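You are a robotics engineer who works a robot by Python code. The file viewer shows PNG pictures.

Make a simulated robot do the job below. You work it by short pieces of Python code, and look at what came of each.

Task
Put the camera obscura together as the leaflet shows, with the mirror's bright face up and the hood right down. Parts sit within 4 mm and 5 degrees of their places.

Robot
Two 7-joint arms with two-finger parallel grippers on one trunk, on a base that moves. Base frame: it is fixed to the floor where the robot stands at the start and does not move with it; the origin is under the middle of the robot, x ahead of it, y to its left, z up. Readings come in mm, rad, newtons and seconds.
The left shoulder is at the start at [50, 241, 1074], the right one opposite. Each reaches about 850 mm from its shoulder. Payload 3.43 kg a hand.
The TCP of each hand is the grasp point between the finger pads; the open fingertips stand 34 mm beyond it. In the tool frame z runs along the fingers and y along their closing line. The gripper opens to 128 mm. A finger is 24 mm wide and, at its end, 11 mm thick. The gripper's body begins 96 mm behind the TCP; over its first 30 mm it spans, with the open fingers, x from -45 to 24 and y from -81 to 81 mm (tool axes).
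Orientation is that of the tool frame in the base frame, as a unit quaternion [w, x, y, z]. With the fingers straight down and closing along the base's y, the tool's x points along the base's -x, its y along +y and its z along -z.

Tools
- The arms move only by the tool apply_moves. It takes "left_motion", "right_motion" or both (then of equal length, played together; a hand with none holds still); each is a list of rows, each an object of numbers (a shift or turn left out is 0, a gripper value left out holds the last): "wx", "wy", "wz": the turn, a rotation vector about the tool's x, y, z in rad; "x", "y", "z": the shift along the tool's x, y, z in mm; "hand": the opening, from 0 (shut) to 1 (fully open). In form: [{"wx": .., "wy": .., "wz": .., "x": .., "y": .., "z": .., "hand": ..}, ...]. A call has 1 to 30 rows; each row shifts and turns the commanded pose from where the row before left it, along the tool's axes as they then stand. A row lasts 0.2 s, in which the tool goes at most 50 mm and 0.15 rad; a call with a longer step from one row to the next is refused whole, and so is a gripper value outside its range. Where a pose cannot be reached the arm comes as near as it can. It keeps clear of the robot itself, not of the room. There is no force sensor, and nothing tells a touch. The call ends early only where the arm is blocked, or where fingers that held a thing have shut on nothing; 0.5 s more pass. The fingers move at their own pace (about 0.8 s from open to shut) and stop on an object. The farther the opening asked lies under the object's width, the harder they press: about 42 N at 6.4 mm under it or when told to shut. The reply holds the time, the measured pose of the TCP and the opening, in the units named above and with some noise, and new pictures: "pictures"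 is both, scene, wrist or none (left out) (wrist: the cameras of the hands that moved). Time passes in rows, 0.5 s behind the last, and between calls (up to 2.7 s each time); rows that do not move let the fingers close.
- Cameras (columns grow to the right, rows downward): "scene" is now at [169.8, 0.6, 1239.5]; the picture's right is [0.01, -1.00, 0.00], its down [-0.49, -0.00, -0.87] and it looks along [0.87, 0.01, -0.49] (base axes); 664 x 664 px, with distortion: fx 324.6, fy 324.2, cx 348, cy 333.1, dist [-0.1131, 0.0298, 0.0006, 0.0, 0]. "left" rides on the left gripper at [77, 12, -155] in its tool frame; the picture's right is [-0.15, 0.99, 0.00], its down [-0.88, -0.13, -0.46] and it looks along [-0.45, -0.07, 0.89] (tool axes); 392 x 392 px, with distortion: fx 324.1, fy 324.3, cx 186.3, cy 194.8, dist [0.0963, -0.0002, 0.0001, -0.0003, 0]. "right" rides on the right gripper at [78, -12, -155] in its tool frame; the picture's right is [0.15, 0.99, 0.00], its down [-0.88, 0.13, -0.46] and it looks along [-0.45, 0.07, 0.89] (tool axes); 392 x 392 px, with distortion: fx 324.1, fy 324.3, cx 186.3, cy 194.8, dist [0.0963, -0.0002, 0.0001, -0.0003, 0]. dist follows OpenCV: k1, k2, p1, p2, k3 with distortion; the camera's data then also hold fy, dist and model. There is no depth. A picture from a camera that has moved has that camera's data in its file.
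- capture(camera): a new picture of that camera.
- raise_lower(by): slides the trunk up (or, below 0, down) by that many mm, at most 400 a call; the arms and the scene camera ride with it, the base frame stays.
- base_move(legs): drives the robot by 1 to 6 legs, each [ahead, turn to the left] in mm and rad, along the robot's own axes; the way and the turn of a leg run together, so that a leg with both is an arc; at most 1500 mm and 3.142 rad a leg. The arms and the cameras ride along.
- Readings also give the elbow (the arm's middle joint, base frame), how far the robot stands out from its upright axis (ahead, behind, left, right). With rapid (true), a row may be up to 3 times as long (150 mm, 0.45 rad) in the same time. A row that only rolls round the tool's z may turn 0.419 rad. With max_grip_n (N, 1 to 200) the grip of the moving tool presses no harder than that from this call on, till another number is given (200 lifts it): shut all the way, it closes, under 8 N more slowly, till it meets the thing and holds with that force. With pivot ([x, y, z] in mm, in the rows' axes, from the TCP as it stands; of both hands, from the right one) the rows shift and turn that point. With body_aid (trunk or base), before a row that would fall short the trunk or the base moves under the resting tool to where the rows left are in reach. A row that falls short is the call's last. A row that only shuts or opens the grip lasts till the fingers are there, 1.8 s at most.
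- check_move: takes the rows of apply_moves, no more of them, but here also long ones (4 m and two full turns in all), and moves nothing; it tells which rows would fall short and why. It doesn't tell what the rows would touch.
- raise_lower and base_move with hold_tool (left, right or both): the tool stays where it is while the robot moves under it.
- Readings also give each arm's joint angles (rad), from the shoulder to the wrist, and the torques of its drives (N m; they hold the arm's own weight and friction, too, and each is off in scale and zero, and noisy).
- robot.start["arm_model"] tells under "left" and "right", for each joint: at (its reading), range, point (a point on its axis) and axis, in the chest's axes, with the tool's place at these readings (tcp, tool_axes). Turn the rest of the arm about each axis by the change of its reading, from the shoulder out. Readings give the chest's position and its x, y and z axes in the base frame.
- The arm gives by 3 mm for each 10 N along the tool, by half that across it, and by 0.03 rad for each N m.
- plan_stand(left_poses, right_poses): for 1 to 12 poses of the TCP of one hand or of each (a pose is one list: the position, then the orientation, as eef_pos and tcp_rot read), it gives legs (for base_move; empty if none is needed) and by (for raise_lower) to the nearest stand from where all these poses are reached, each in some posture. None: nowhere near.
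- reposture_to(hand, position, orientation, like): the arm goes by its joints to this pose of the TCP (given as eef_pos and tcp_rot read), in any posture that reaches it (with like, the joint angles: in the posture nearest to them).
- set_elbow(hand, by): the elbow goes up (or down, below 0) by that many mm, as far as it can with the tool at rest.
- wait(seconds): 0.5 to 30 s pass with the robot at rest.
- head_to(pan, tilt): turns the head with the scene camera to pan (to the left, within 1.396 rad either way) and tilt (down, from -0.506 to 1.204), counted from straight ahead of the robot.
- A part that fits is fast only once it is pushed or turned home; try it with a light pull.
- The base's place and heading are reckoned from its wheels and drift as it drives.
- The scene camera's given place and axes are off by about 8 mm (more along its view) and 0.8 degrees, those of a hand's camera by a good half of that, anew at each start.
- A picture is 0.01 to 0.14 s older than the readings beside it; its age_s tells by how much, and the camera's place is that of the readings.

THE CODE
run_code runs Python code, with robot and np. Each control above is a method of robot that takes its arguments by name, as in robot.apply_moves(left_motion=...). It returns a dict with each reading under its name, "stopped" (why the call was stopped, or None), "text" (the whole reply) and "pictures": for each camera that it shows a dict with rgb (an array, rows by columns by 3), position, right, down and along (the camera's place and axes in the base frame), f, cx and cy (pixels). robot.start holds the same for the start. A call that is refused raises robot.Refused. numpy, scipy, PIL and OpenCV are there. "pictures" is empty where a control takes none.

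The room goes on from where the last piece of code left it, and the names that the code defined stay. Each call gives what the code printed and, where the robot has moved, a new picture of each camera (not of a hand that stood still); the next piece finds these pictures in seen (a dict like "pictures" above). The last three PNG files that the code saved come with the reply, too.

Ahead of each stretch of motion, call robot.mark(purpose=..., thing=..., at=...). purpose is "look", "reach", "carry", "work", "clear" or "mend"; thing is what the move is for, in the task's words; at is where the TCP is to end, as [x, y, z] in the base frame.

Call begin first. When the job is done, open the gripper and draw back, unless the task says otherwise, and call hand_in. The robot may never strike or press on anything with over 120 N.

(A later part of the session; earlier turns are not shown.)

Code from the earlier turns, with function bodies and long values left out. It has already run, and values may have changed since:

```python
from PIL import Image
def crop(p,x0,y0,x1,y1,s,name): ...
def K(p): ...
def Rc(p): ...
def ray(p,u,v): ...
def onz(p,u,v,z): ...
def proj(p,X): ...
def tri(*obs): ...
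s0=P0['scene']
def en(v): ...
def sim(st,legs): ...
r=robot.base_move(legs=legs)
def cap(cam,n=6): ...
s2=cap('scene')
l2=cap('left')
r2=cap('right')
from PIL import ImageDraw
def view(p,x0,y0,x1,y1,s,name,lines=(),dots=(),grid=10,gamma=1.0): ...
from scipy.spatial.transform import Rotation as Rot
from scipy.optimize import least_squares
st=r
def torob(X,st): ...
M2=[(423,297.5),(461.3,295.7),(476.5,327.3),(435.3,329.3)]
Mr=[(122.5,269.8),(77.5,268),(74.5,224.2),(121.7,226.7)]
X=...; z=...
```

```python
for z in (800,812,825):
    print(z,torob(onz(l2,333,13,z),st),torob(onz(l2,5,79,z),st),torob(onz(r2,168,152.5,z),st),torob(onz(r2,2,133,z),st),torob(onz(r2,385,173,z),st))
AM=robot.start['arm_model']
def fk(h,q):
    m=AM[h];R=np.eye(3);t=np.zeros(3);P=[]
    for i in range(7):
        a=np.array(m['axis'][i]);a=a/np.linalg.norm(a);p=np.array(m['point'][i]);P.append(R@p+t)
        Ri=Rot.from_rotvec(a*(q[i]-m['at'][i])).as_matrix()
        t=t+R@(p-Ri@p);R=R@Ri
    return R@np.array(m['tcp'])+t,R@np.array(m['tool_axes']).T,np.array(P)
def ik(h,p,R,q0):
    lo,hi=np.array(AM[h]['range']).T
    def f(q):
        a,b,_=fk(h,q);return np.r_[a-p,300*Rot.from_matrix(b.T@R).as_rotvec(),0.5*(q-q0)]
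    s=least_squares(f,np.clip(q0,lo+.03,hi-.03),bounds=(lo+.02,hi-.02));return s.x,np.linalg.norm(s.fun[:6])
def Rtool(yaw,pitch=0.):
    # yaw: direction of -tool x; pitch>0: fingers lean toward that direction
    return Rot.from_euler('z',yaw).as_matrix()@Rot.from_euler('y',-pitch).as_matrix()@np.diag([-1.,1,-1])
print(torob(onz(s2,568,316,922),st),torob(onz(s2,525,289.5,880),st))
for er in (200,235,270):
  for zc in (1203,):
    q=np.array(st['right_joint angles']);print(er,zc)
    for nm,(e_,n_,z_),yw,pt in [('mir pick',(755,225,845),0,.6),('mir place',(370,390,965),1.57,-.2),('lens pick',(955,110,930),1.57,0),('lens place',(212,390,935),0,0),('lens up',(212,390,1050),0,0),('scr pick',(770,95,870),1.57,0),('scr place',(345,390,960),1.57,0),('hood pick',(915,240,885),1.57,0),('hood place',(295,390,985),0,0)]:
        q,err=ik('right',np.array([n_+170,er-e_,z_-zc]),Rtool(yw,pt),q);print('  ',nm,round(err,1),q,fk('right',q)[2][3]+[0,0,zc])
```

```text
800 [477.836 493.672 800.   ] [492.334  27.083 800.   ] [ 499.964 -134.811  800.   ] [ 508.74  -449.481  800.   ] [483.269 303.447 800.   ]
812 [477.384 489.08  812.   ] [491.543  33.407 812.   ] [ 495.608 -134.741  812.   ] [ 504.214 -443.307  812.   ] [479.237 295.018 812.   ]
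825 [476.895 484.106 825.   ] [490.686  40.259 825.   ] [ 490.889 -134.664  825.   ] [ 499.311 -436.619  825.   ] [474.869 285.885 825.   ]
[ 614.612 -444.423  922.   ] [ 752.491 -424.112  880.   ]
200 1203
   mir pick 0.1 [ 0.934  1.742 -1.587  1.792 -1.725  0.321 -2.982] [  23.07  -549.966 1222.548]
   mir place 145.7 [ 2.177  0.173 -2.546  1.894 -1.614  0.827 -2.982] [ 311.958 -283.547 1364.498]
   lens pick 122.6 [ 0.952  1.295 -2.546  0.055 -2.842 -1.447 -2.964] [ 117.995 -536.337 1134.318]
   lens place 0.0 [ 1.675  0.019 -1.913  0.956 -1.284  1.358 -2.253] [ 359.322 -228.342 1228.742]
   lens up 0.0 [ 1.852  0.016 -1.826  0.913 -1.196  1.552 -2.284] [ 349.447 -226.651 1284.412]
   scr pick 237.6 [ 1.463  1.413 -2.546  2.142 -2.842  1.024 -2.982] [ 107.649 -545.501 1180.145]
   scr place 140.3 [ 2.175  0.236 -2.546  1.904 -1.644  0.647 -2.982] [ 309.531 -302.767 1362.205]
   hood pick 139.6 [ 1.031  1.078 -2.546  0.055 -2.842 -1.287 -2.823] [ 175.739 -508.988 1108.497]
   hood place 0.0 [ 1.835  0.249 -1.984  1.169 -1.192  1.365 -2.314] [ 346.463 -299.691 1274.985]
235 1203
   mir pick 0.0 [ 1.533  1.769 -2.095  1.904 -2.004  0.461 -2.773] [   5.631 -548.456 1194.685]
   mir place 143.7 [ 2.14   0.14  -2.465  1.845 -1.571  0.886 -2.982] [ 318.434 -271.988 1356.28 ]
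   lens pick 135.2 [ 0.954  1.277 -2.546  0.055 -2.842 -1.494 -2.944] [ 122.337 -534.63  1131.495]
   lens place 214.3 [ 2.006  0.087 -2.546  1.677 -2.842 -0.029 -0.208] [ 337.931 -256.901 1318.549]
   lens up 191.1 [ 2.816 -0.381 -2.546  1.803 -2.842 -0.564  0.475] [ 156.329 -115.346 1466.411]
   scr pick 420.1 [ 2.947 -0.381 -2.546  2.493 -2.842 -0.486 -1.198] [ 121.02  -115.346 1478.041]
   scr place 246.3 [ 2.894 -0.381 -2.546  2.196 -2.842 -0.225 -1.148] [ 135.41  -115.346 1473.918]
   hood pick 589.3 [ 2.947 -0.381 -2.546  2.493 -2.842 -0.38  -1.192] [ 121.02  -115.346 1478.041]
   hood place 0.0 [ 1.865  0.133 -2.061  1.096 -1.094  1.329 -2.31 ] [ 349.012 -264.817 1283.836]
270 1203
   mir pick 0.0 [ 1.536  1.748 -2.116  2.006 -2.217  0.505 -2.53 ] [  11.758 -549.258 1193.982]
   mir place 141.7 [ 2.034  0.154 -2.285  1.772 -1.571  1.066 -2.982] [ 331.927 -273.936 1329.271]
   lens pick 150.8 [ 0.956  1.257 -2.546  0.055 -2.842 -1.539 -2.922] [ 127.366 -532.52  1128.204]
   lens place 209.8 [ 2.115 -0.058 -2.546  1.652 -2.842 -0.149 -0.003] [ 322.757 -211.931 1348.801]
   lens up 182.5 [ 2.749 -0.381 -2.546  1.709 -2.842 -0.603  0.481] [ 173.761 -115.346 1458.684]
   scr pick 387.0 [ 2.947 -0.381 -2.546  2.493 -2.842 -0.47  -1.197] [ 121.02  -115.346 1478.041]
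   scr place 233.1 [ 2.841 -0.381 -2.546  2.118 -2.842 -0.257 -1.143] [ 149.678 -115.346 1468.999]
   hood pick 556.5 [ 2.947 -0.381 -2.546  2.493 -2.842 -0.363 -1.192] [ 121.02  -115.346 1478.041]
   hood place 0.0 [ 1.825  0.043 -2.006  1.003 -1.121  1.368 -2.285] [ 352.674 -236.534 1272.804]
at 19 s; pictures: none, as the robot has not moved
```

```python
q00=np.array(st['right_joint angles'])
for er in (200,235,270):
  for zc in (1203,1150):
    print(er,zc)
    for nm,(e_,n_,z_),yw,pt in [('mir pick',(755,330,845),0,-.6),('mir place',(370,390,965),-1.57,.2),('lens pick',(940,115,930),-1.57,0),('lens place',(212,390,935),-3.14,0),('lens up',(212,390,1050),-3.14,0),('scr pick',(770,95,870),-1.57,0),('scr place',(345,390,960),-1.57,0),('hood pick',(920,250,885),-1.57,0),('hood place',(295,390,985),-3.14,0)]:
        q=q00.copy();q[6]-=yw+.4
        q,err=ik('right',np.array([n_+170,er-e_,z_-zc]),Rtool(yw,pt),q);P=fk('right',q)[2];print('  ',nm,round(err,1),q,P[3]+[0,0,zc],round(np.linalg.norm(P[5]-P[1])))
```

```text
200 1203
   mir pick 105.5 [ 1.379  0.849 -1.733  0.87  -1.571  1.711 -2.982] [ 265.012 -460.752 1157.963] 570
   mir place 0.0 [ 1.683  0.357 -1.79   1.216 -1.542  1.59  -0.727] [ 345.909 -331.074 1232.118] 524
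   lens pick 0.0 [ 1.681  1.626 -1.81   1.014 -1.508  1.458 -2.186] [  52.85  -551.709 1198.576] 553
   lens place 0.0 [ 1.594  0.04  -1.744  0.955 -1.452  1.444  0.904] [ 360.549 -233.97  1206.731] 560
   lens up 0.0 [ 1.778  0.028 -1.667  0.911 -1.353  1.627  0.878] [ 354.226 -230.034 1264.882] 565
   scr pick 0.0 [ 1.624  1.866 -1.921  1.826 -1.664  1.285 -1.595] [ -21.72  -543.173 1192.362] 405
   scr place 0.0 [ 1.637  0.419 -1.708  1.244 -1.478  1.486 -0.755] [ 340.744 -349.249 1219.657] 519
   hood pick 0.0 [ 1.372  1.011 -1.676  0.225 -1.326  1.407 -2.372] [ 227.304 -493.353 1165.087] 611
   hood place 0.0 [ 1.677  0.29  -1.696  1.168 -1.44   1.524  0.867] [ 351.262 -310.921 1232.524] 531
200 1150
   mir pick 101.2 [ 1.462  0.876 -1.709  0.903 -1.571  1.822 -2.982] [ 261.983 -466.708 1124.125] 566
   mir place 0.0 [ 1.766  0.355 -1.754  1.203 -1.495  1.678 -0.749] [ 342.538 -330.517 1204.143] 526
   lens pick 0.0 [ 1.767  1.632 -1.684  1.022 -1.624  1.635 -2.183] [  51.241 -551.744 1147.966] 552
   lens place 0.0 [ 1.68   0.045 -1.707  0.959 -1.406  1.526  0.902] [ 359.039 -235.249 1181.089] 560
   lens up 0.0 [ 1.86  -0.008 -1.637  0.819 -1.312  1.718  0.835] [ 347.36  -218.682 1237.064] 576
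   scr pick 0.0 [ 1.705  1.908 -1.804  1.866 -1.644  1.482 -1.605] [ -32.82  -540.093 1134.212] 395
   scr place 0.0 [ 1.72   0.416 -1.673  1.232 -1.429  1.577 -0.763] [ 338.638 -348.291 1191.279] 521
   hood pick 0.0 [ 1.543  1.106 -1.73   0.399 -1.406  1.488 -2.284] [ 206.499 -509.35  1142.532] 606
   hood place 0.0 [ 1.759  0.28  -1.661  1.139 -1.391  1.613  0.852] [ 348.386 -307.81  1204.965] 535
235 1203
   mir pick 88.2 [ 1.355  0.802 -1.68   0.847 -1.571  1.751 -2.982] [ 273.901 -450.227 1151.618] 573
   mir place 0.0 [ 1.681  0.264 -1.791  1.158 -1.524  1.593 -0.694] [ 353.003 -303.139 1232.077] 533
   lens pick 0.0 [ 1.7    1.705 -1.799  1.23  -1.554  1.471 -2.046] [  28.517 -550.923 1195.672] 521
   lens place 0.0 [ 1.588 -0.081 -1.752  0.82  -1.433  1.449  0.89 ] [ 357.421 -196.439 1204.719] 575
   lens up 0.0 [ 1.775 -0.097 -1.675  0.77  -1.341  1.632  0.861] [ 350.679 -191.469 1263.286] 580
   scr pick 0.0 [ 1.613  1.868 -1.924  1.944 -1.7    1.285 -1.475] [ -22.647 -542.975 1193.047] 377
   scr place 0.0 [ 1.637  0.33  -1.711  1.196 -1.468  1.483 -0.715] [ 349.197 -322.9   1220.185] 527
   hood pick 0.0 [ 1.45   1.222 -1.75   0.735 -1.379  1.345 -2.077] [ 172.977 -525.776 1184.519] 584
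   hood place 0.0 [ 1.677  0.192 -1.7    1.095 -1.428  1.522  0.891] [ 356.624 -280.956 1232.978] 542
235 1150
   mir pick 83.0 [ 1.435  0.829 -1.653  0.879 -1.571  1.861 -2.982] [ 271.773 -456.267 1117.977] 569
   mir place 0.0 [ 1.764  0.262 -1.755  1.145 -1.477  1.679 -0.716] [ 349.54  -302.59  1204.774] 534
   lens pick 0.0 [ 1.767  1.709 -1.672  1.237 -1.627  1.65  -2.045] [  27.801 -550.892 1143.564] 520
   lens place 0.0 [ 1.676 -0.077 -1.715  0.825 -1.391  1.531  0.889] [ 356.196 -197.727 1179.463] 575
   lens up 0.0 [ 1.858 -0.142 -1.647  0.657 -1.304  1.725  0.807] [ 341.99  -177.457 1234.836] 590
   scr pick 0.0 [ 1.701  1.912 -1.81   1.986 -1.658  1.483 -1.489] [ -34.275 -539.685 1134.185] 367
   scr place 0.0 [ 1.72   0.327 -1.675  1.183 -1.419  1.572 -0.723] [ 346.909 -321.966 1192.564] 529
   hood pick 0.0 [ 1.6    1.259 -1.754  0.788 -1.455  1.467 -2.049] [ 163.889 -530.124 1149.755] 579
   hood place 0.0 [ 1.759  0.182 -1.665  1.064 -1.38   1.609  0.875] [ 353.369 -277.725 1205.957] 546
270 1203
   mir pick 71.5 [ 1.334  0.749 -1.635  0.816 -1.571  1.785 -2.982] [ 283.582 -437.625 1145.351] 576
   mir place 0.0 [ 1.677  0.164 -1.793  1.081 -1.506  1.597 -0.673] [ 357.73  -272.691 1231.45 ] 544
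   lens pick 0.0 [ 1.708  1.762 -1.792  1.41  -1.583  1.481 -1.92 ] [  11.044 -549.146 1193.235] 490
   lens place 0.0 [ 1.576 -0.225 -1.762  0.632 -1.412  1.461  0.846] [ 347.828 -152.789 1200.668] 592
   lens up 0.0 [ 1.769 -0.25  -1.686  0.562 -1.33   1.646  0.809] [ 340.123 -145.09  1258.822] 597
   scr pick 0.0 [ 1.601  1.856 -1.929  2.053 -1.736  1.285 -1.35 ] [ -19.126 -543.828 1193.908] 350
   scr place 0.0 [ 1.637  0.235 -1.716  1.131 -1.457  1.482 -0.685] [ 355.611 -294.029 1220.486] 536
   hood pick 0.0 [ 1.5    1.299 -1.789  0.976 -1.424  1.324 -1.91 ] [ 151.518 -534.473 1191.51 ] 558
   hood place 0.0 [ 1.676  0.087 -1.706  1.001 -1.415  1.521  0.902] [ 359.134 -248.249 1232.84 ] 554
270 1150
   mir pick 65.5 [ 1.412  0.774 -1.606  0.846 -1.571  1.896 -2.982] [ 282.449 -443.663 1112.033] 573
   mir place 0.0 [ 1.761  0.163 -1.758  1.067 -1.459  1.681 -0.694] [ 354.223 -272.087 1204.713] 546
   lens pick 0.0 [ 1.771  1.765 -1.67   1.417 -1.624  1.661 -1.92 ] [  10.926 -549.126 1140.064] 489
   lens place 0.0 [ 1.667 -0.22  -1.725  0.639 -1.374  1.542  0.847] [ 347.12  -154.108 1175.643] 592
   lens up 0.0 [ 1.851 -0.332 -1.664  0.375 -1.301  1.749  0.717] [ 325.907 -121.201 1227.494] 607
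   scr pick 0.0 [ 1.697  1.903 -1.817  2.096 -1.67   1.481 -1.369] [ -31.491 -540.489 1134.813] 339
   scr place 0.0 [ 1.72   0.232 -1.679  1.118 -1.408  1.568 -0.694] [ 353.164 -293.085 1193.527] 538
   hood pick 0.0 [ 1.631  1.33  -1.765  1.018 -1.487  1.463 -1.89 ] [ 142.857 -537.546 1151.75 ] 552
   hood place 0.0 [ 1.759  0.076 -1.671  0.968 -1.368  1.607  0.885] [ 355.505 -244.75  1206.205] 559
at 19 s; pictures: none, as the robot has not moved
```

```python
st2=robot.capture(camera='scene')
legs=[[0,1.36+0.028],[1.36*318,-1.36]]
pa=sim((475,-491,np.pi/2-0.028),legs);print(pa[-1])
pb=sim(st['robot x, y, heading'],legs)[-1];print(pb)
c,s=np.cos(pb[2]),np.sin(pb[2])
robot.mark(purpose="reach",thing="stand within reach of the box and the parts",at=[pb[0]+c*353.7+s*118.5,pb[1]+s*353.7-c*118.5,1264])
r=robot.base_move(legs=legs);print(r['text'])
print(st2['text'])
```

```text
[ 223.536 -180.037    1.571]
[ 555.226 -466.078    1.034]
time: 29.8
left_eef_pos: [340.9, 24.1, 1156.3]
left_tcp_rot: [-0.001, -0.627, 0.779, -0.001]
left_opening: 128.0
left_joint angles: [1.895, 0.686, -1.484, 1.22, -1.428, 1.93, -2.569]
left_joint torques: [16.86, -3.05, 7.59, -0.97, 0.26, 0.26, -0.09]
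left_elbow: [156.0, -184.7, 1284.0]
right_eef_pos: [698.8, -240.5, 1264.5]
right_tcp_rot: [0.0, -0.626, 0.78, -0.001]
right_opening: 128.1
right_joint angles: [2.154, 0.51, -1.316, 1.658, -0.958, 2.012, -1.784]
right_joint torques: [10.52, 0.58, 5.72, -2.07, 0.15, 0.18, -0.3]
right_elbow: [931.5, -365.5, 1360.9]
trunk travel left (down, up): [-374.0, 27.0]
robot x, y, heading: [505.6, -560.3, 1.355]
stands out: [582.0, 280.0, 485.0, 442.0]
chest position: [507.6, -560.5, 1203.2]
chest axes: [[0.2166, 0.9762, 0.0], [-0.9762, 0.2166, 0.0], [0.0, 0.0, 1.0]]
head pan, tilt: [-0.002, 0.799]
stopped in leg 2: the robot was blocked (the scanner: something stands in the base's way); the commanded pose is now the measured one
taken
at 30 s; pictures: scene, right, left
```

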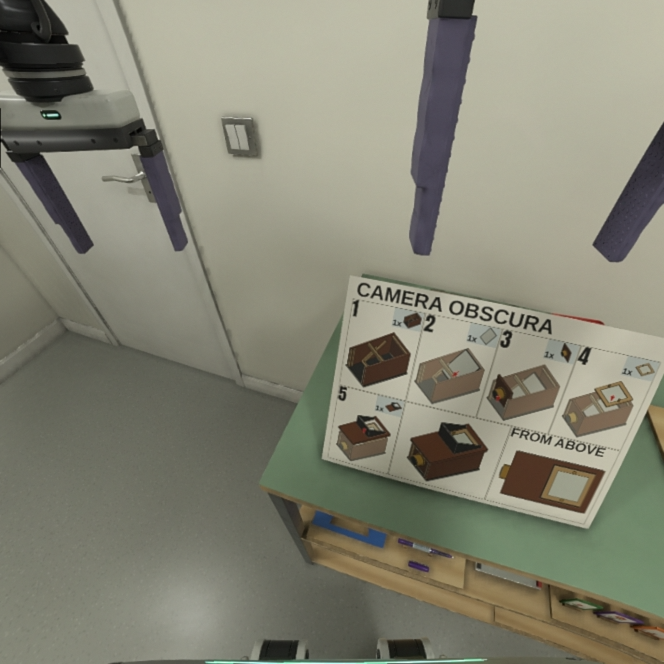

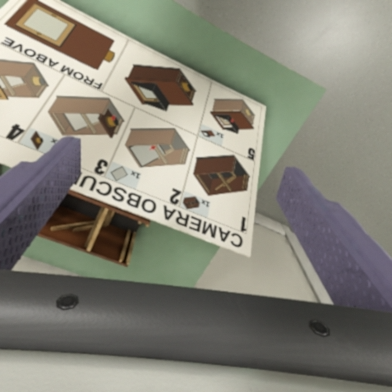

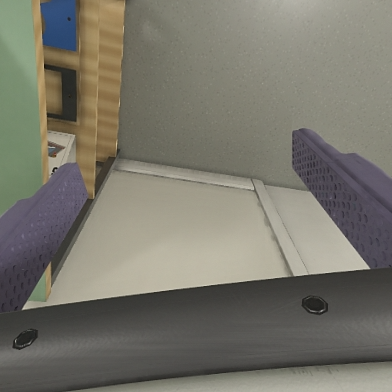

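```python
st3=r
s3=cap('scene');l3=cap('left');r3=cap('right')
z=812
A=[torob(onz(s3,259,483,z),st3),torob(onz(s3,660,612,z),st3),torob(onz(r3,326,89,z),st3),torob(onz(r3,160,4,z),st3)]
print(A)
print('leg foot',torob(onz(s3,311,564,0),st3))
for z in (100,150,200): print(z,torob(onz(s3,590,657,z),st3),torob(onz(s3,318,560,z),st3))
crop(s3,315,270,664,535,4.3,'a.png')
view(s3,240,470,664,664,3.5,'b.png',grid=50,gamma=.7)
view(r3,30,185,160,280,10,'c.png',gamma=.7)
```

```text
[array([338.726, 140.867, 812.   ]), array([ 160.52 , -412.395,  812.   ]), array([340.232, 127.815, 812.   ]), array([ 254.133, -175.985,  812.   ])]
leg foot [329.289 128.223   0.   ]
100 [  70.486 -693.974  100.   ] [328.421  96.286 100.   ]
150 [  74.036 -666.101  150.   ] [321.59   92.352 150.   ]
200 [  77.586 -638.229  200.   ] [314.758  88.418 200.   ]
at 30 s; pictures: a.png, b.png, c.png
```

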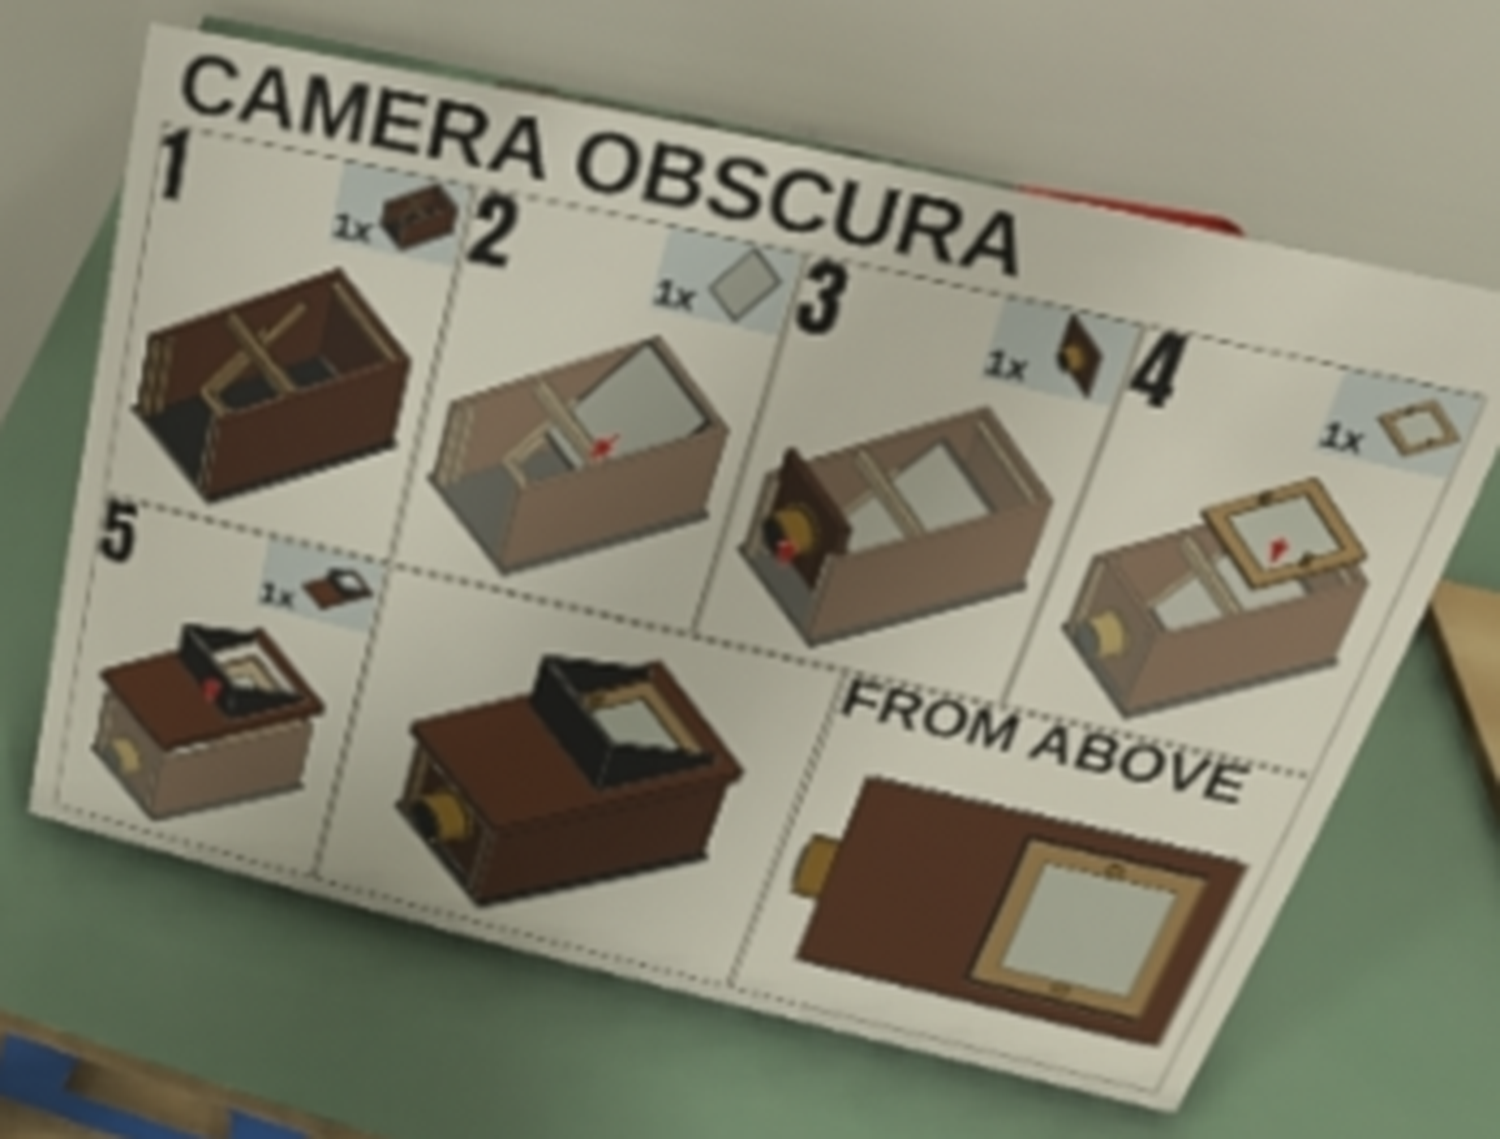

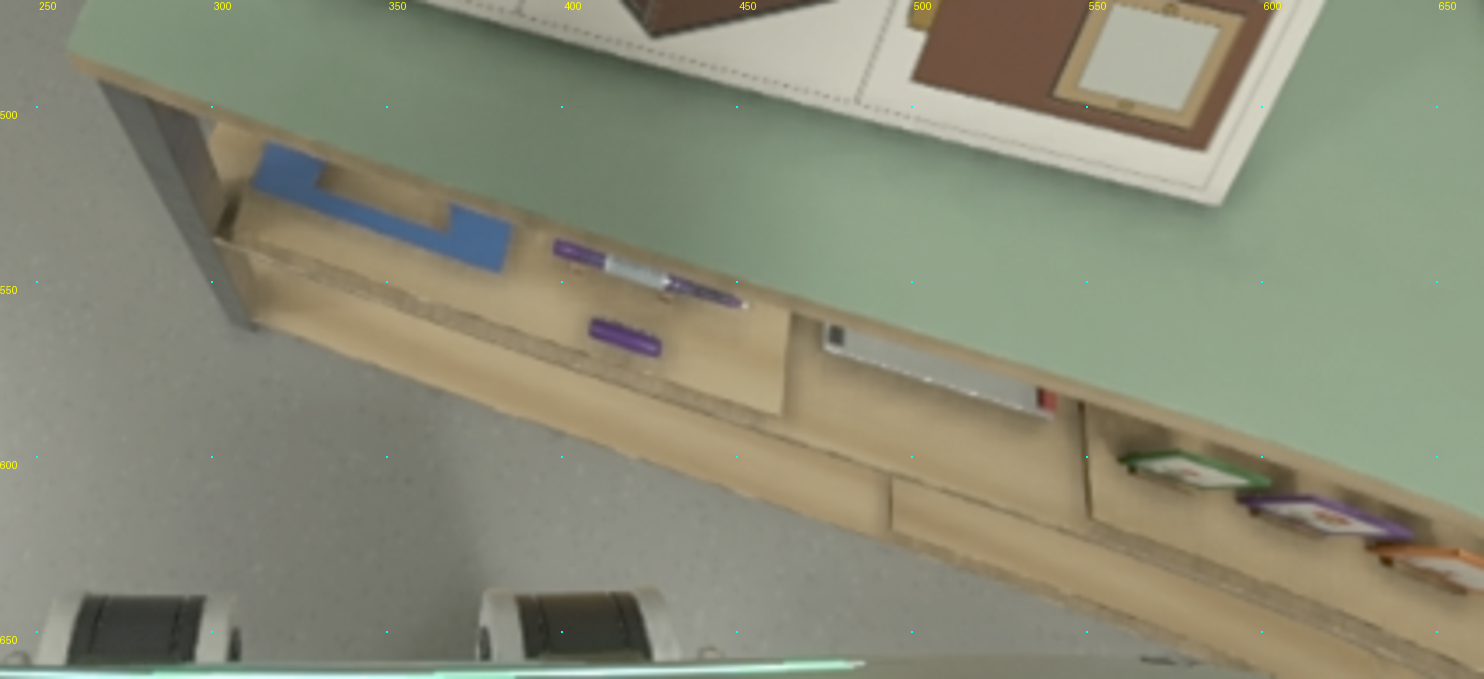

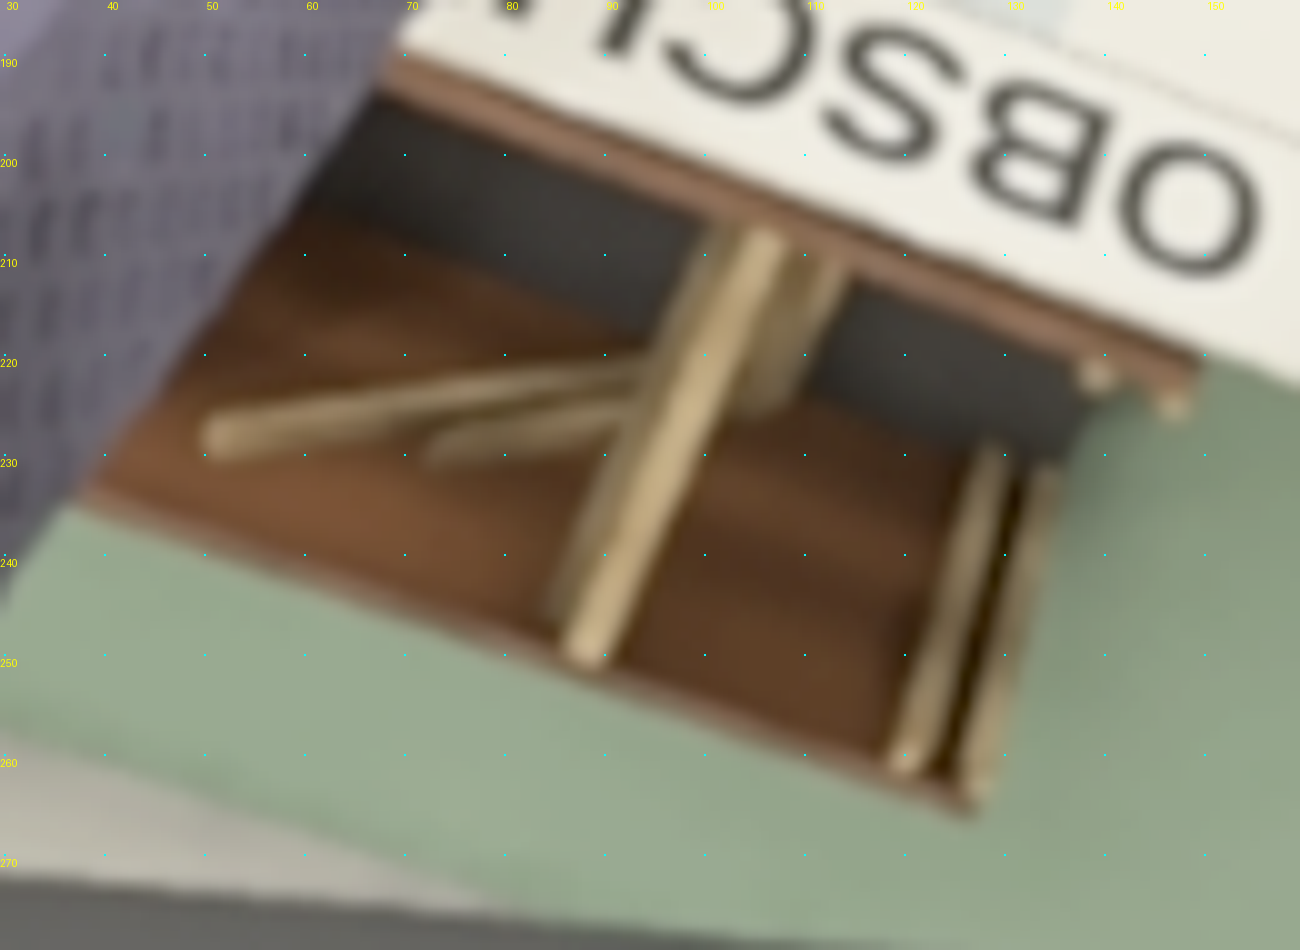

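```python
a=onz(r3,326,89,812);b=onz(s3,259,483,812);c_=onz(s3,660,612,812);d_=onz(r3,160,4,812)
print(a,b,np.arctan2(*(c_-b)[1::-1]),np.arctan2(*(d_-a)[1::-1]))
C0=(a*2+b)/3;th=-0.51;E=np.array([np.cos(th),np.sin(th),0]);N=np.array([-E[1],E[0],0])
def W(e_,n_,z_): return C0+e_*E+n_*N+[0,0,z_-C0[2]]
print('robot',en(np.r_[st3['robot x, y, heading'][:2],0]))
for z in (910,925): print([en(onz(r3,*q,z)) for q in [(149.5,221),(126.5,266.5),(106,208),(88,250),(68,190)]])
print(en(onz(s3,321,460,812)),en(onz(s3,588,528,812)),en(onz(r3,266,106,812)))
def quat(R):
    x,y,z,w=Rot.from_matrix(R).as_quat();return [w,x,y,z]
PS=[('mir pick',(755,225,845),-3.14,-.6),('mir place',(370,390,965),-1.57,.2),('lens pick',(940,115,930),-1.57,0),('lens place',(212,390,935),-3.14,0),('lens up',(212,390,1050),-3.14,0),('scr pick',(770,95,870),-1.57,0),('scr place',(345,390,960),-1.57,0),('hood pick',(920,250,885),-1.57,0),('hood place',(295,390,985),-3.14,0)]
poses=[list(W(*p))+quat(Rtool(th+np.pi/2+yw,pt)) for nm,p,yw,pt in PS]
o=robot.plan_stand(right_poses=poses);print(o)
```

```text
[ 453.602 -200.591  812.   ] [ 440.53  -199.267  812.   ] -0.5274024642484851 -0.4919641311688225
robot [ 225.001 -286.808    0.   ]
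[array([197.982, 328.777, 910.   ]), array([199.071, 445.192, 910.   ]), array([278.799, 336.237, 910.   ]), array([279.511, 438.13 , 910.   ]), array([349.179, 329.545, 910.   ])]
[array([200.12 , 319.529, 925.   ]), array([201.177, 432.52 , 925.   ]), array([278.56, 326.77, 925.  ]), array([279.251, 425.666, 925.   ]), array([346.869, 320.275, 925.   ])]
[ 74.289  62.936 812.   ] [501.299  67.622 812.   ] [ 83.79   69.523 812.   ]
{'stopped': None, 'text': 'legs: None\nby: None', 'legs': None, 'by': None, 'pictures': {}}
at 30 s; pictures: scene
```

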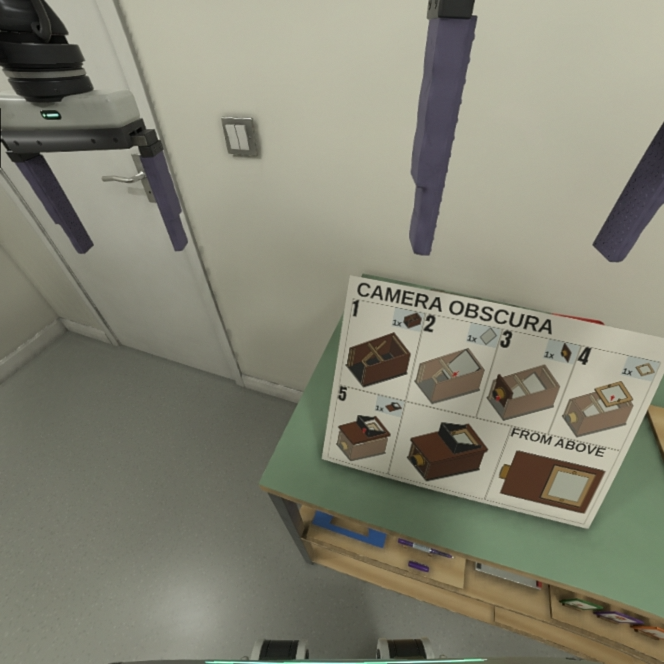

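```python
def Rq(q): return Rot.from_quat([q[1],q[2],q[3],q[0]]).as_matrix()
def pose(st,h='right'): return np.array(st[h+'_eef_pos'],float),Rq(st[h+'_tcp_rot'])
def rows_from(p,R,seq):
    rows=[]
    for it in seq:
        p1,R1=it[0],it[1]
        t=R.T@(p1-p);w=Rot.from_matrix(R.T@R1).as_rotvec()
        d=dict(zip(('x','y','z','wx','wy','wz'),map(float,np.r_[t,w])))
        if len(it)>2 and it[2] is not None: d['hand']=float(it[2])
        rows.append(d);p,R=p1,R1
    return rows
def test(stand,seq):
    x,y,h=st3['robot x, y, heading'];o=W(stand[0],stand[1],0);hh=th+np.pi/2+stand[2]
    Rz=Rot.from_euler('z',h-hh).as_matrix()
    S=[(Rz@(W(*p)-o)+[x,y,0],Rz@Rtool(th+np.pi/2+yw,pt)) for p,yw,pt in seq]
    return robot.check_move(right_motion=rows_from(*pose(st3),S))['text']
seqA=[((330,330,1120),-.8,0),((700,250,1050),-2.5,-.3),((755,225,845),-3.14,-.6),((720,280,1080),-2.8,-.4),((400,380,1080),-1.57,.2),((370,380,965),-1.57,.2),((400,380,1130),-1.57,0),((900,150,1100),-1.57,0),((940,115,930),-1.57,0),((940,115,1100),-1.57,0),((600,380,1100),-2.3,0),((212,380,1060),-3.14,0),((212,380,935),-3.14,0)]
seqB=[((330,330,1120),-.8,0),((700,250,1050),-1.57,0),((770,95,870),-1.57,0),((700,300,1050),-1.57,0),((345,380,1000),-1.57,0),((345,380,950),-1.57,0),((700,350,1050),-1.57,0),((920,250,885),-1.57,0),((900,250,1000),-1.57,0),((600,380,1080),-2.6,0),((295,380,985),-3.14,0)]
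for stand in [(310,-296,.6),(330,-300,.75),(290,-296,.5)]:
    print(stand,test(stand,seqA),'\n',test(stand,seqB))
print(robot.plan_stand(right_poses=[poses[3]])['text'],robot.plan_stand(right_poses=[list(W(400,520,950))+poses[3][3:]])['text'])
```

```text
(310, -296, 0.6) right hand would fall short: row 8, 9, 10, 11 (row 8: joint 1, 6 at its end (1 is at the shoulder); short by 359.0 mm and 0.0 rad; another posture of the arm reaches the last pose; with body_aid the robot looks for a place from which the rows are in reach) 
 every row is in reach
(330, -300, 0.75) right hand would fall short: row 13 (row 13: joint 1, 2 at its end (1 is at the shoulder); short by 9.0 mm and 0.0 rad; another posture of the arm reaches the last pose; with body_aid the robot looks for a place from which the rows are in reach) 
 every row is in reach
(290, -296, 0.5) right hand would fall short: row 8, 9, 10, 11 (row 8: joint 6 at its end (1 is at the shoulder); short by 307.0 mm and 0.0 rad; another posture of the arm reaches the last pose; with body_aid the robot looks for a place from which the rows are in reach) 
 every row is in reach
legs: [[0.0, -1.571], [-75.0, 0.0], [0.0, 2.094]]
by: 0.0 legs: [[0.0, 0.559], [707.5, 0.0], [0.0, -0.559]]
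by: 0.0
at 30 s; pictures: scene
```

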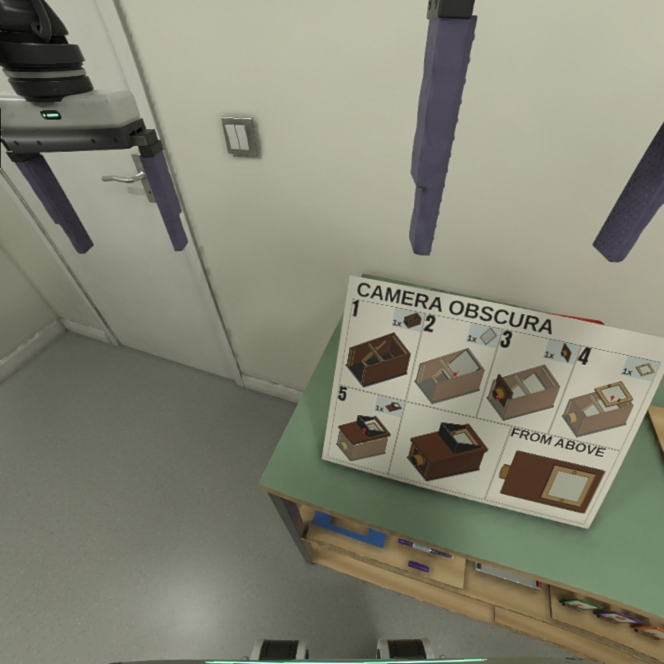

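```python
legs=[[0,1.175],[-92,0],[0,-0.82]]
pb=sim(st3['robot x, y, heading'],legs)[-1];print(pb,en(np.r_[pb[:2],0]))
c,s=np.cos(pb[2]),np.sin(pb[2])
robot.mark(purpose="reach",thing="stand within reach of the box and the parts",at=[pb[0]+c*353.7+s*118.5,pb[1]+s*353.7-c*118.5,1264])
r=robot.base_move(legs=legs);print(r['text'])
if not r['stopped']:
    r=robot.head_to(pan=-1.2,tilt=0.7)
st=r
print(en(np.r_[st['robot x, y, heading'][:2],0]),st['robot x, y, heading'][2]-th-np.pi/2)
```

```text
[ 580.924 -613.124    1.71 ] [ 316.527 -296.138    0.   ]
time: 36.0
left_eef_pos: [221.8, -122.4, 1157.7]
left_tcp_rot: [0.0, 0.755, -0.656, 0.0]
left_opening: 128.0
left_joint angles: [1.895, 0.686, -1.482, 1.216, -1.429, 1.932, -2.571]
left_joint torques: [16.61, -2.39, 7.77, -0.54, 0.28, 0.13, -0.07]
left_elbow: [122.5, -386.1, 1286.2]
right_eef_pos: [649.0, -245.4, 1265.1]
right_tcp_rot: [0.0, 0.755, -0.656, 0.0]
right_opening: 128.1
right_joint angles: [2.154, 0.513, -1.314, 1.662, -0.956, 2.012, -1.782]
right_joint torques: [10.44, 0.01, 5.64, -2.4, 0.15, 0.33, -0.31]
right_elbow: [915.2, -277.6, 1359.8]
trunk travel left (down, up): [-374.0, 27.0]
robot x, y, heading: [580.0, -609.9, 1.714]
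stands out: [582.0, 280.0, 486.0, 442.0]
chest position: [581.4, -610.5, 1203.3]
chest axes: [[-0.1392, 0.9903, 0.0], [-0.9903, -0.1392, -0.0004], [-0.0004, -0.0001, 1.0]]
head pan, tilt: [-0.002, 0.799]
[ 314.147 -293.776    0.   ] 0.6532036732051036
at 38 s; pictures: scene, right, left
```

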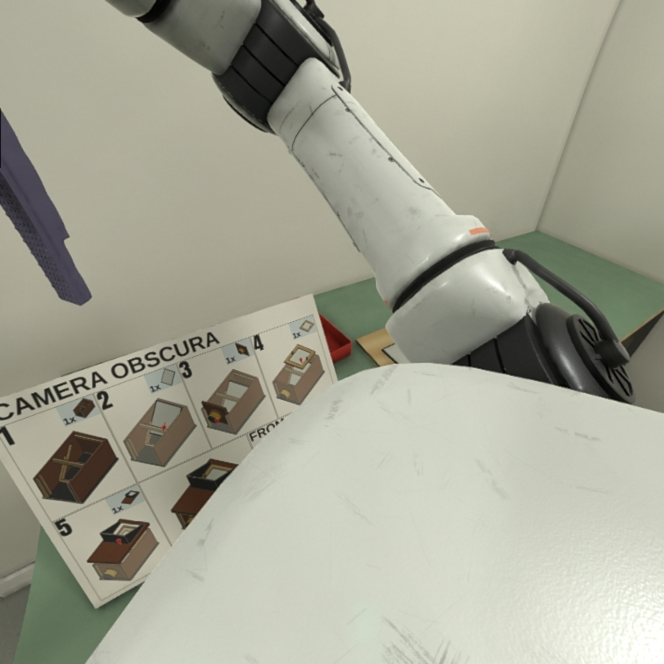

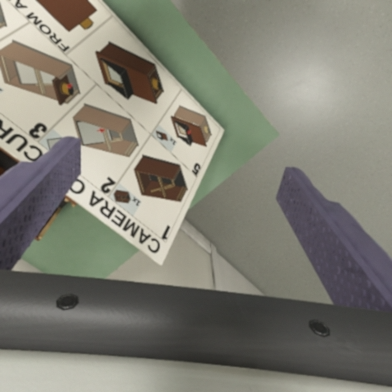

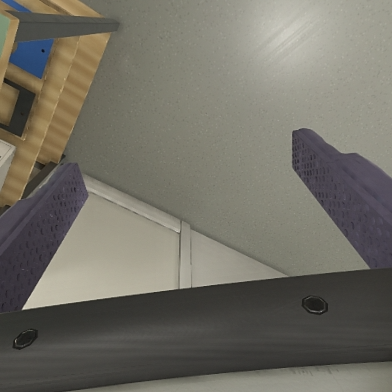

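```python
from scipy.interpolate import PchipInterpolator
Rt=np.array([E,N,[0,0,1.]]).T   # bench frame -> base
O=np.array([C0[0],C0[1],0.])
def Rb(yw,pt=0.,rl=0.): return Rtool(np.pi/2+yw,pt)@Rot.from_euler('x',rl).as_matrix()   # in bench frame
def cur(s=None):
    p,R=pose(s or st);return Rt.T@(p-O),Rt.T@R
def ypr(R,near=-1.57):
    a=Rot.from_matrix(R@np.diag([-1.,1,-1])).as_euler('ZYX');yw=a[0]-np.pi/2
    yw=(yw-near+np.pi)%(2*np.pi)-np.pi+near
    return np.array([yw,-a[1],-a[2]])
def state():
    p,R=cur();return np.r_[p,ypr(R)]
def plan(wps,v=44.,w=0.135,start=None):
    X=np.array([state() if start is None else start]+[list(a)+[0]*(6-len(a)) for a in wps],float)
    cost=lambda D:np.maximum(np.linalg.norm(D[:,:3],axis=1)/v,np.linalg.norm(D[:,3:],axis=1)/w)
    t=np.r_[0,np.cumsum(cost(np.diff(X,axis=0))+1e-6)]
    f=PchipInterpolator(t,X);tt=np.linspace(0,t[-1],600);Y=f(tt);s=np.r_[0,np.cumsum(cost(np.diff(Y,axis=0))+1e-9)]
    n=1
    while True:
        k=np.arange(n);sp=np.minimum(1,np.minimum((k+1)/2.5,(n-k)/2.5))
        if sp.sum()>=s[-1]:break
        n+=1
    return f(np.interp(np.cumsum(sp)/sp.sum()*s[-1],s,tt))
def torows(Y,hand=None):
    seq=[[y[:3],Rb(*y[3:]),None] for y in Y]
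    if hand is not None: seq[0][2]=hand
    return rows_from(*cur(),seq)
def report():
    print('t',st['time'],'stopped',st['stopped'],'tcp',state(),'open',st['right_opening'],'\n  q',st['right_joint angles'],'elbow',en(np.array(st['right_elbow'])),'chest z',st['chest position'][2],'\n  tau',st['right_joint torques'])
    extra=[l for l in st['text'].split('\n')[17:]]
    if extra: print('  ',extra)
def go(wps,hand=None,v=44.,w=0.135,dry=False,**kw):
    global st
    Y=plan(wps,v,w);rows=torows(Y,hand);assert len(rows)<=30,len(rows)
    c=robot.check_move(right_motion=rows)['text']
    if dry or 'every row is in reach' not in c:
        print('NOT MOVED',len(rows),c);return False
    st=robot.apply_moves(right_motion=rows,**kw);report();return not st['stopped']
V={}
def shot(name,cam='right',n=6):
    p=cap(cam,n);p['position']=Rt.T@(p['position']-O)
    for k in ('right','down','along'): p[k]=Rt.T@p[k]
    p['tool']=cur();V[name]=p;return p
def mark(purpose,thing,p): robot.mark(purpose=purpose,thing=thing,at=[float(x) for x in W(*p[:3])])
shot('v0');shot('s4','scene')
print(state())
print([ (robot.capture(camera='right')['pictures']['right']['position']) for i in range(3)])
print(onz(V['v0'],279,134,812),onz(V['v0'],225,128,812),tri((V['s4'],311,295),(V['s4'],311,295.1)) if 0 else '')
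print(tri((V['v0'],225,128),(V['s4'],95,608)), onz(V['v0'],160,265,1075), onz(V['s4'],311,294.5,1075))
mark("reach","mirror (passing over the box)",(755,225,845))
go([(230,200,1240,.2),(290,320,1130,-.35)])
shot('v1');
```

```text
[ 198.544   57.719 1264.4      0.65    -0.      -0.   ]
[array([ 671.9, -320.3, 1419.6]), array([ 671.9, -320.3, 1419.6]), array([ 671.9, -320.3, 1419.6])]
[  0.176   4.82  812.   ] [ 81.16   69.683 812.   ] 
(array([ 83.036,  62.797, 841.658]), [7.3, 7.3]) [  76.722  226.18  1075.   ] [ 493.754  228.846 1075.   ]
t 40.4 stopped None tcp [ 289.246  321.231 1128.7     -0.35    -0.008    0.004] open 128.1 
  q [2.166, 0.864, -1.976, 1.372, -1.211, 1.71, -1.688] elbow [ 544.031  171.566 1315.9  ] chest z 1203.5 
  tau [12.8, -3.7, 7.0, -1.04, 0.09, 0.16, -0.31]
   ['chest position: [581.7, -610.4, 1203.5]', 'chest axes: [[-0.1388, 0.9903, 0.0], [-0.9903, -0.1388, -0.0001], [-0.0001, -0.0001, 1.0]]', 'head pan, tilt: [-1.201, 0.7]']
at 40 s; pictures: scene, right
```

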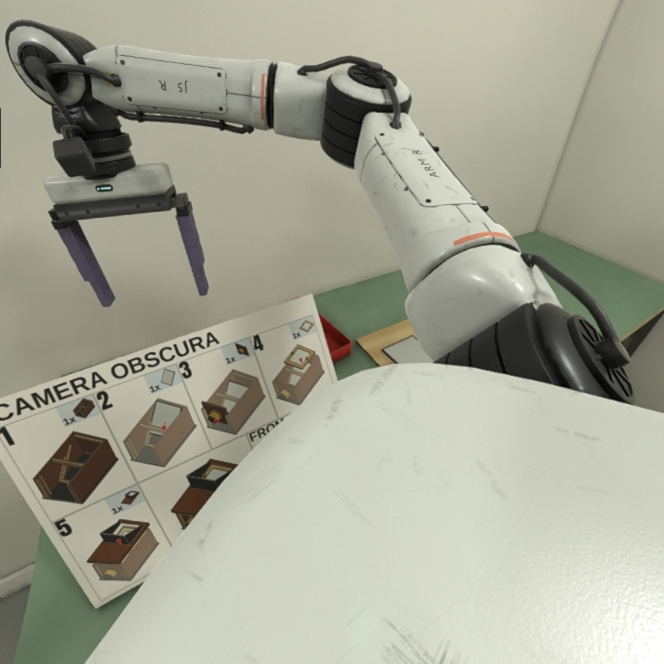

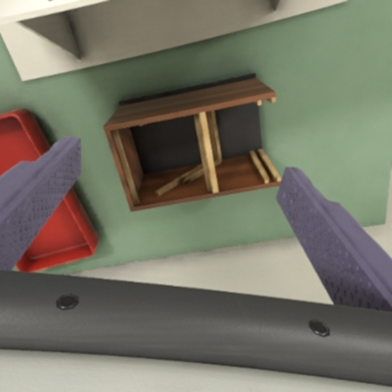

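```python
def report():
    print('t',st['time'],'stopped',st['stopped'],'tcp',state(),'open',st['right_opening'],'\n  q',st['right_joint angles'],'elbow',en(np.array(st['right_elbow'])),'chest z',st['chest position'][2],'base',st['robot x, y, heading'],'\n  tau',st['right_joint torques'])
    ex=st['text'].split('head pan, tilt')[1].split('\n')[1:]
    if ex: print('  ',ex)
go([(325,375,1035,-1.571)])
shot('v2')
view(V['v1'],95,65,295,225,7,'a.png',gamma=.7)
view(V['v2'],90,20,300,290,5,'b.png',gamma=.7)
```

```text
t 43.0 stopped None tcp [ 324.452  375.871 1036.      -1.575   -0.001   -0.004] open 128.1 
  q [2.065, 0.911, -2.152, 1.29, -1.241, 1.485, -0.641] elbow [ 553.629  177.966 1292.6  ] chest z 1203.8 base [580.0, -609.9, 1.714] 
  tau [12.94, -3.7, 6.84, -0.92, 0.07, 0.05, -0.37]
at 43 s; pictures: scene, right, a.png, b.png
```

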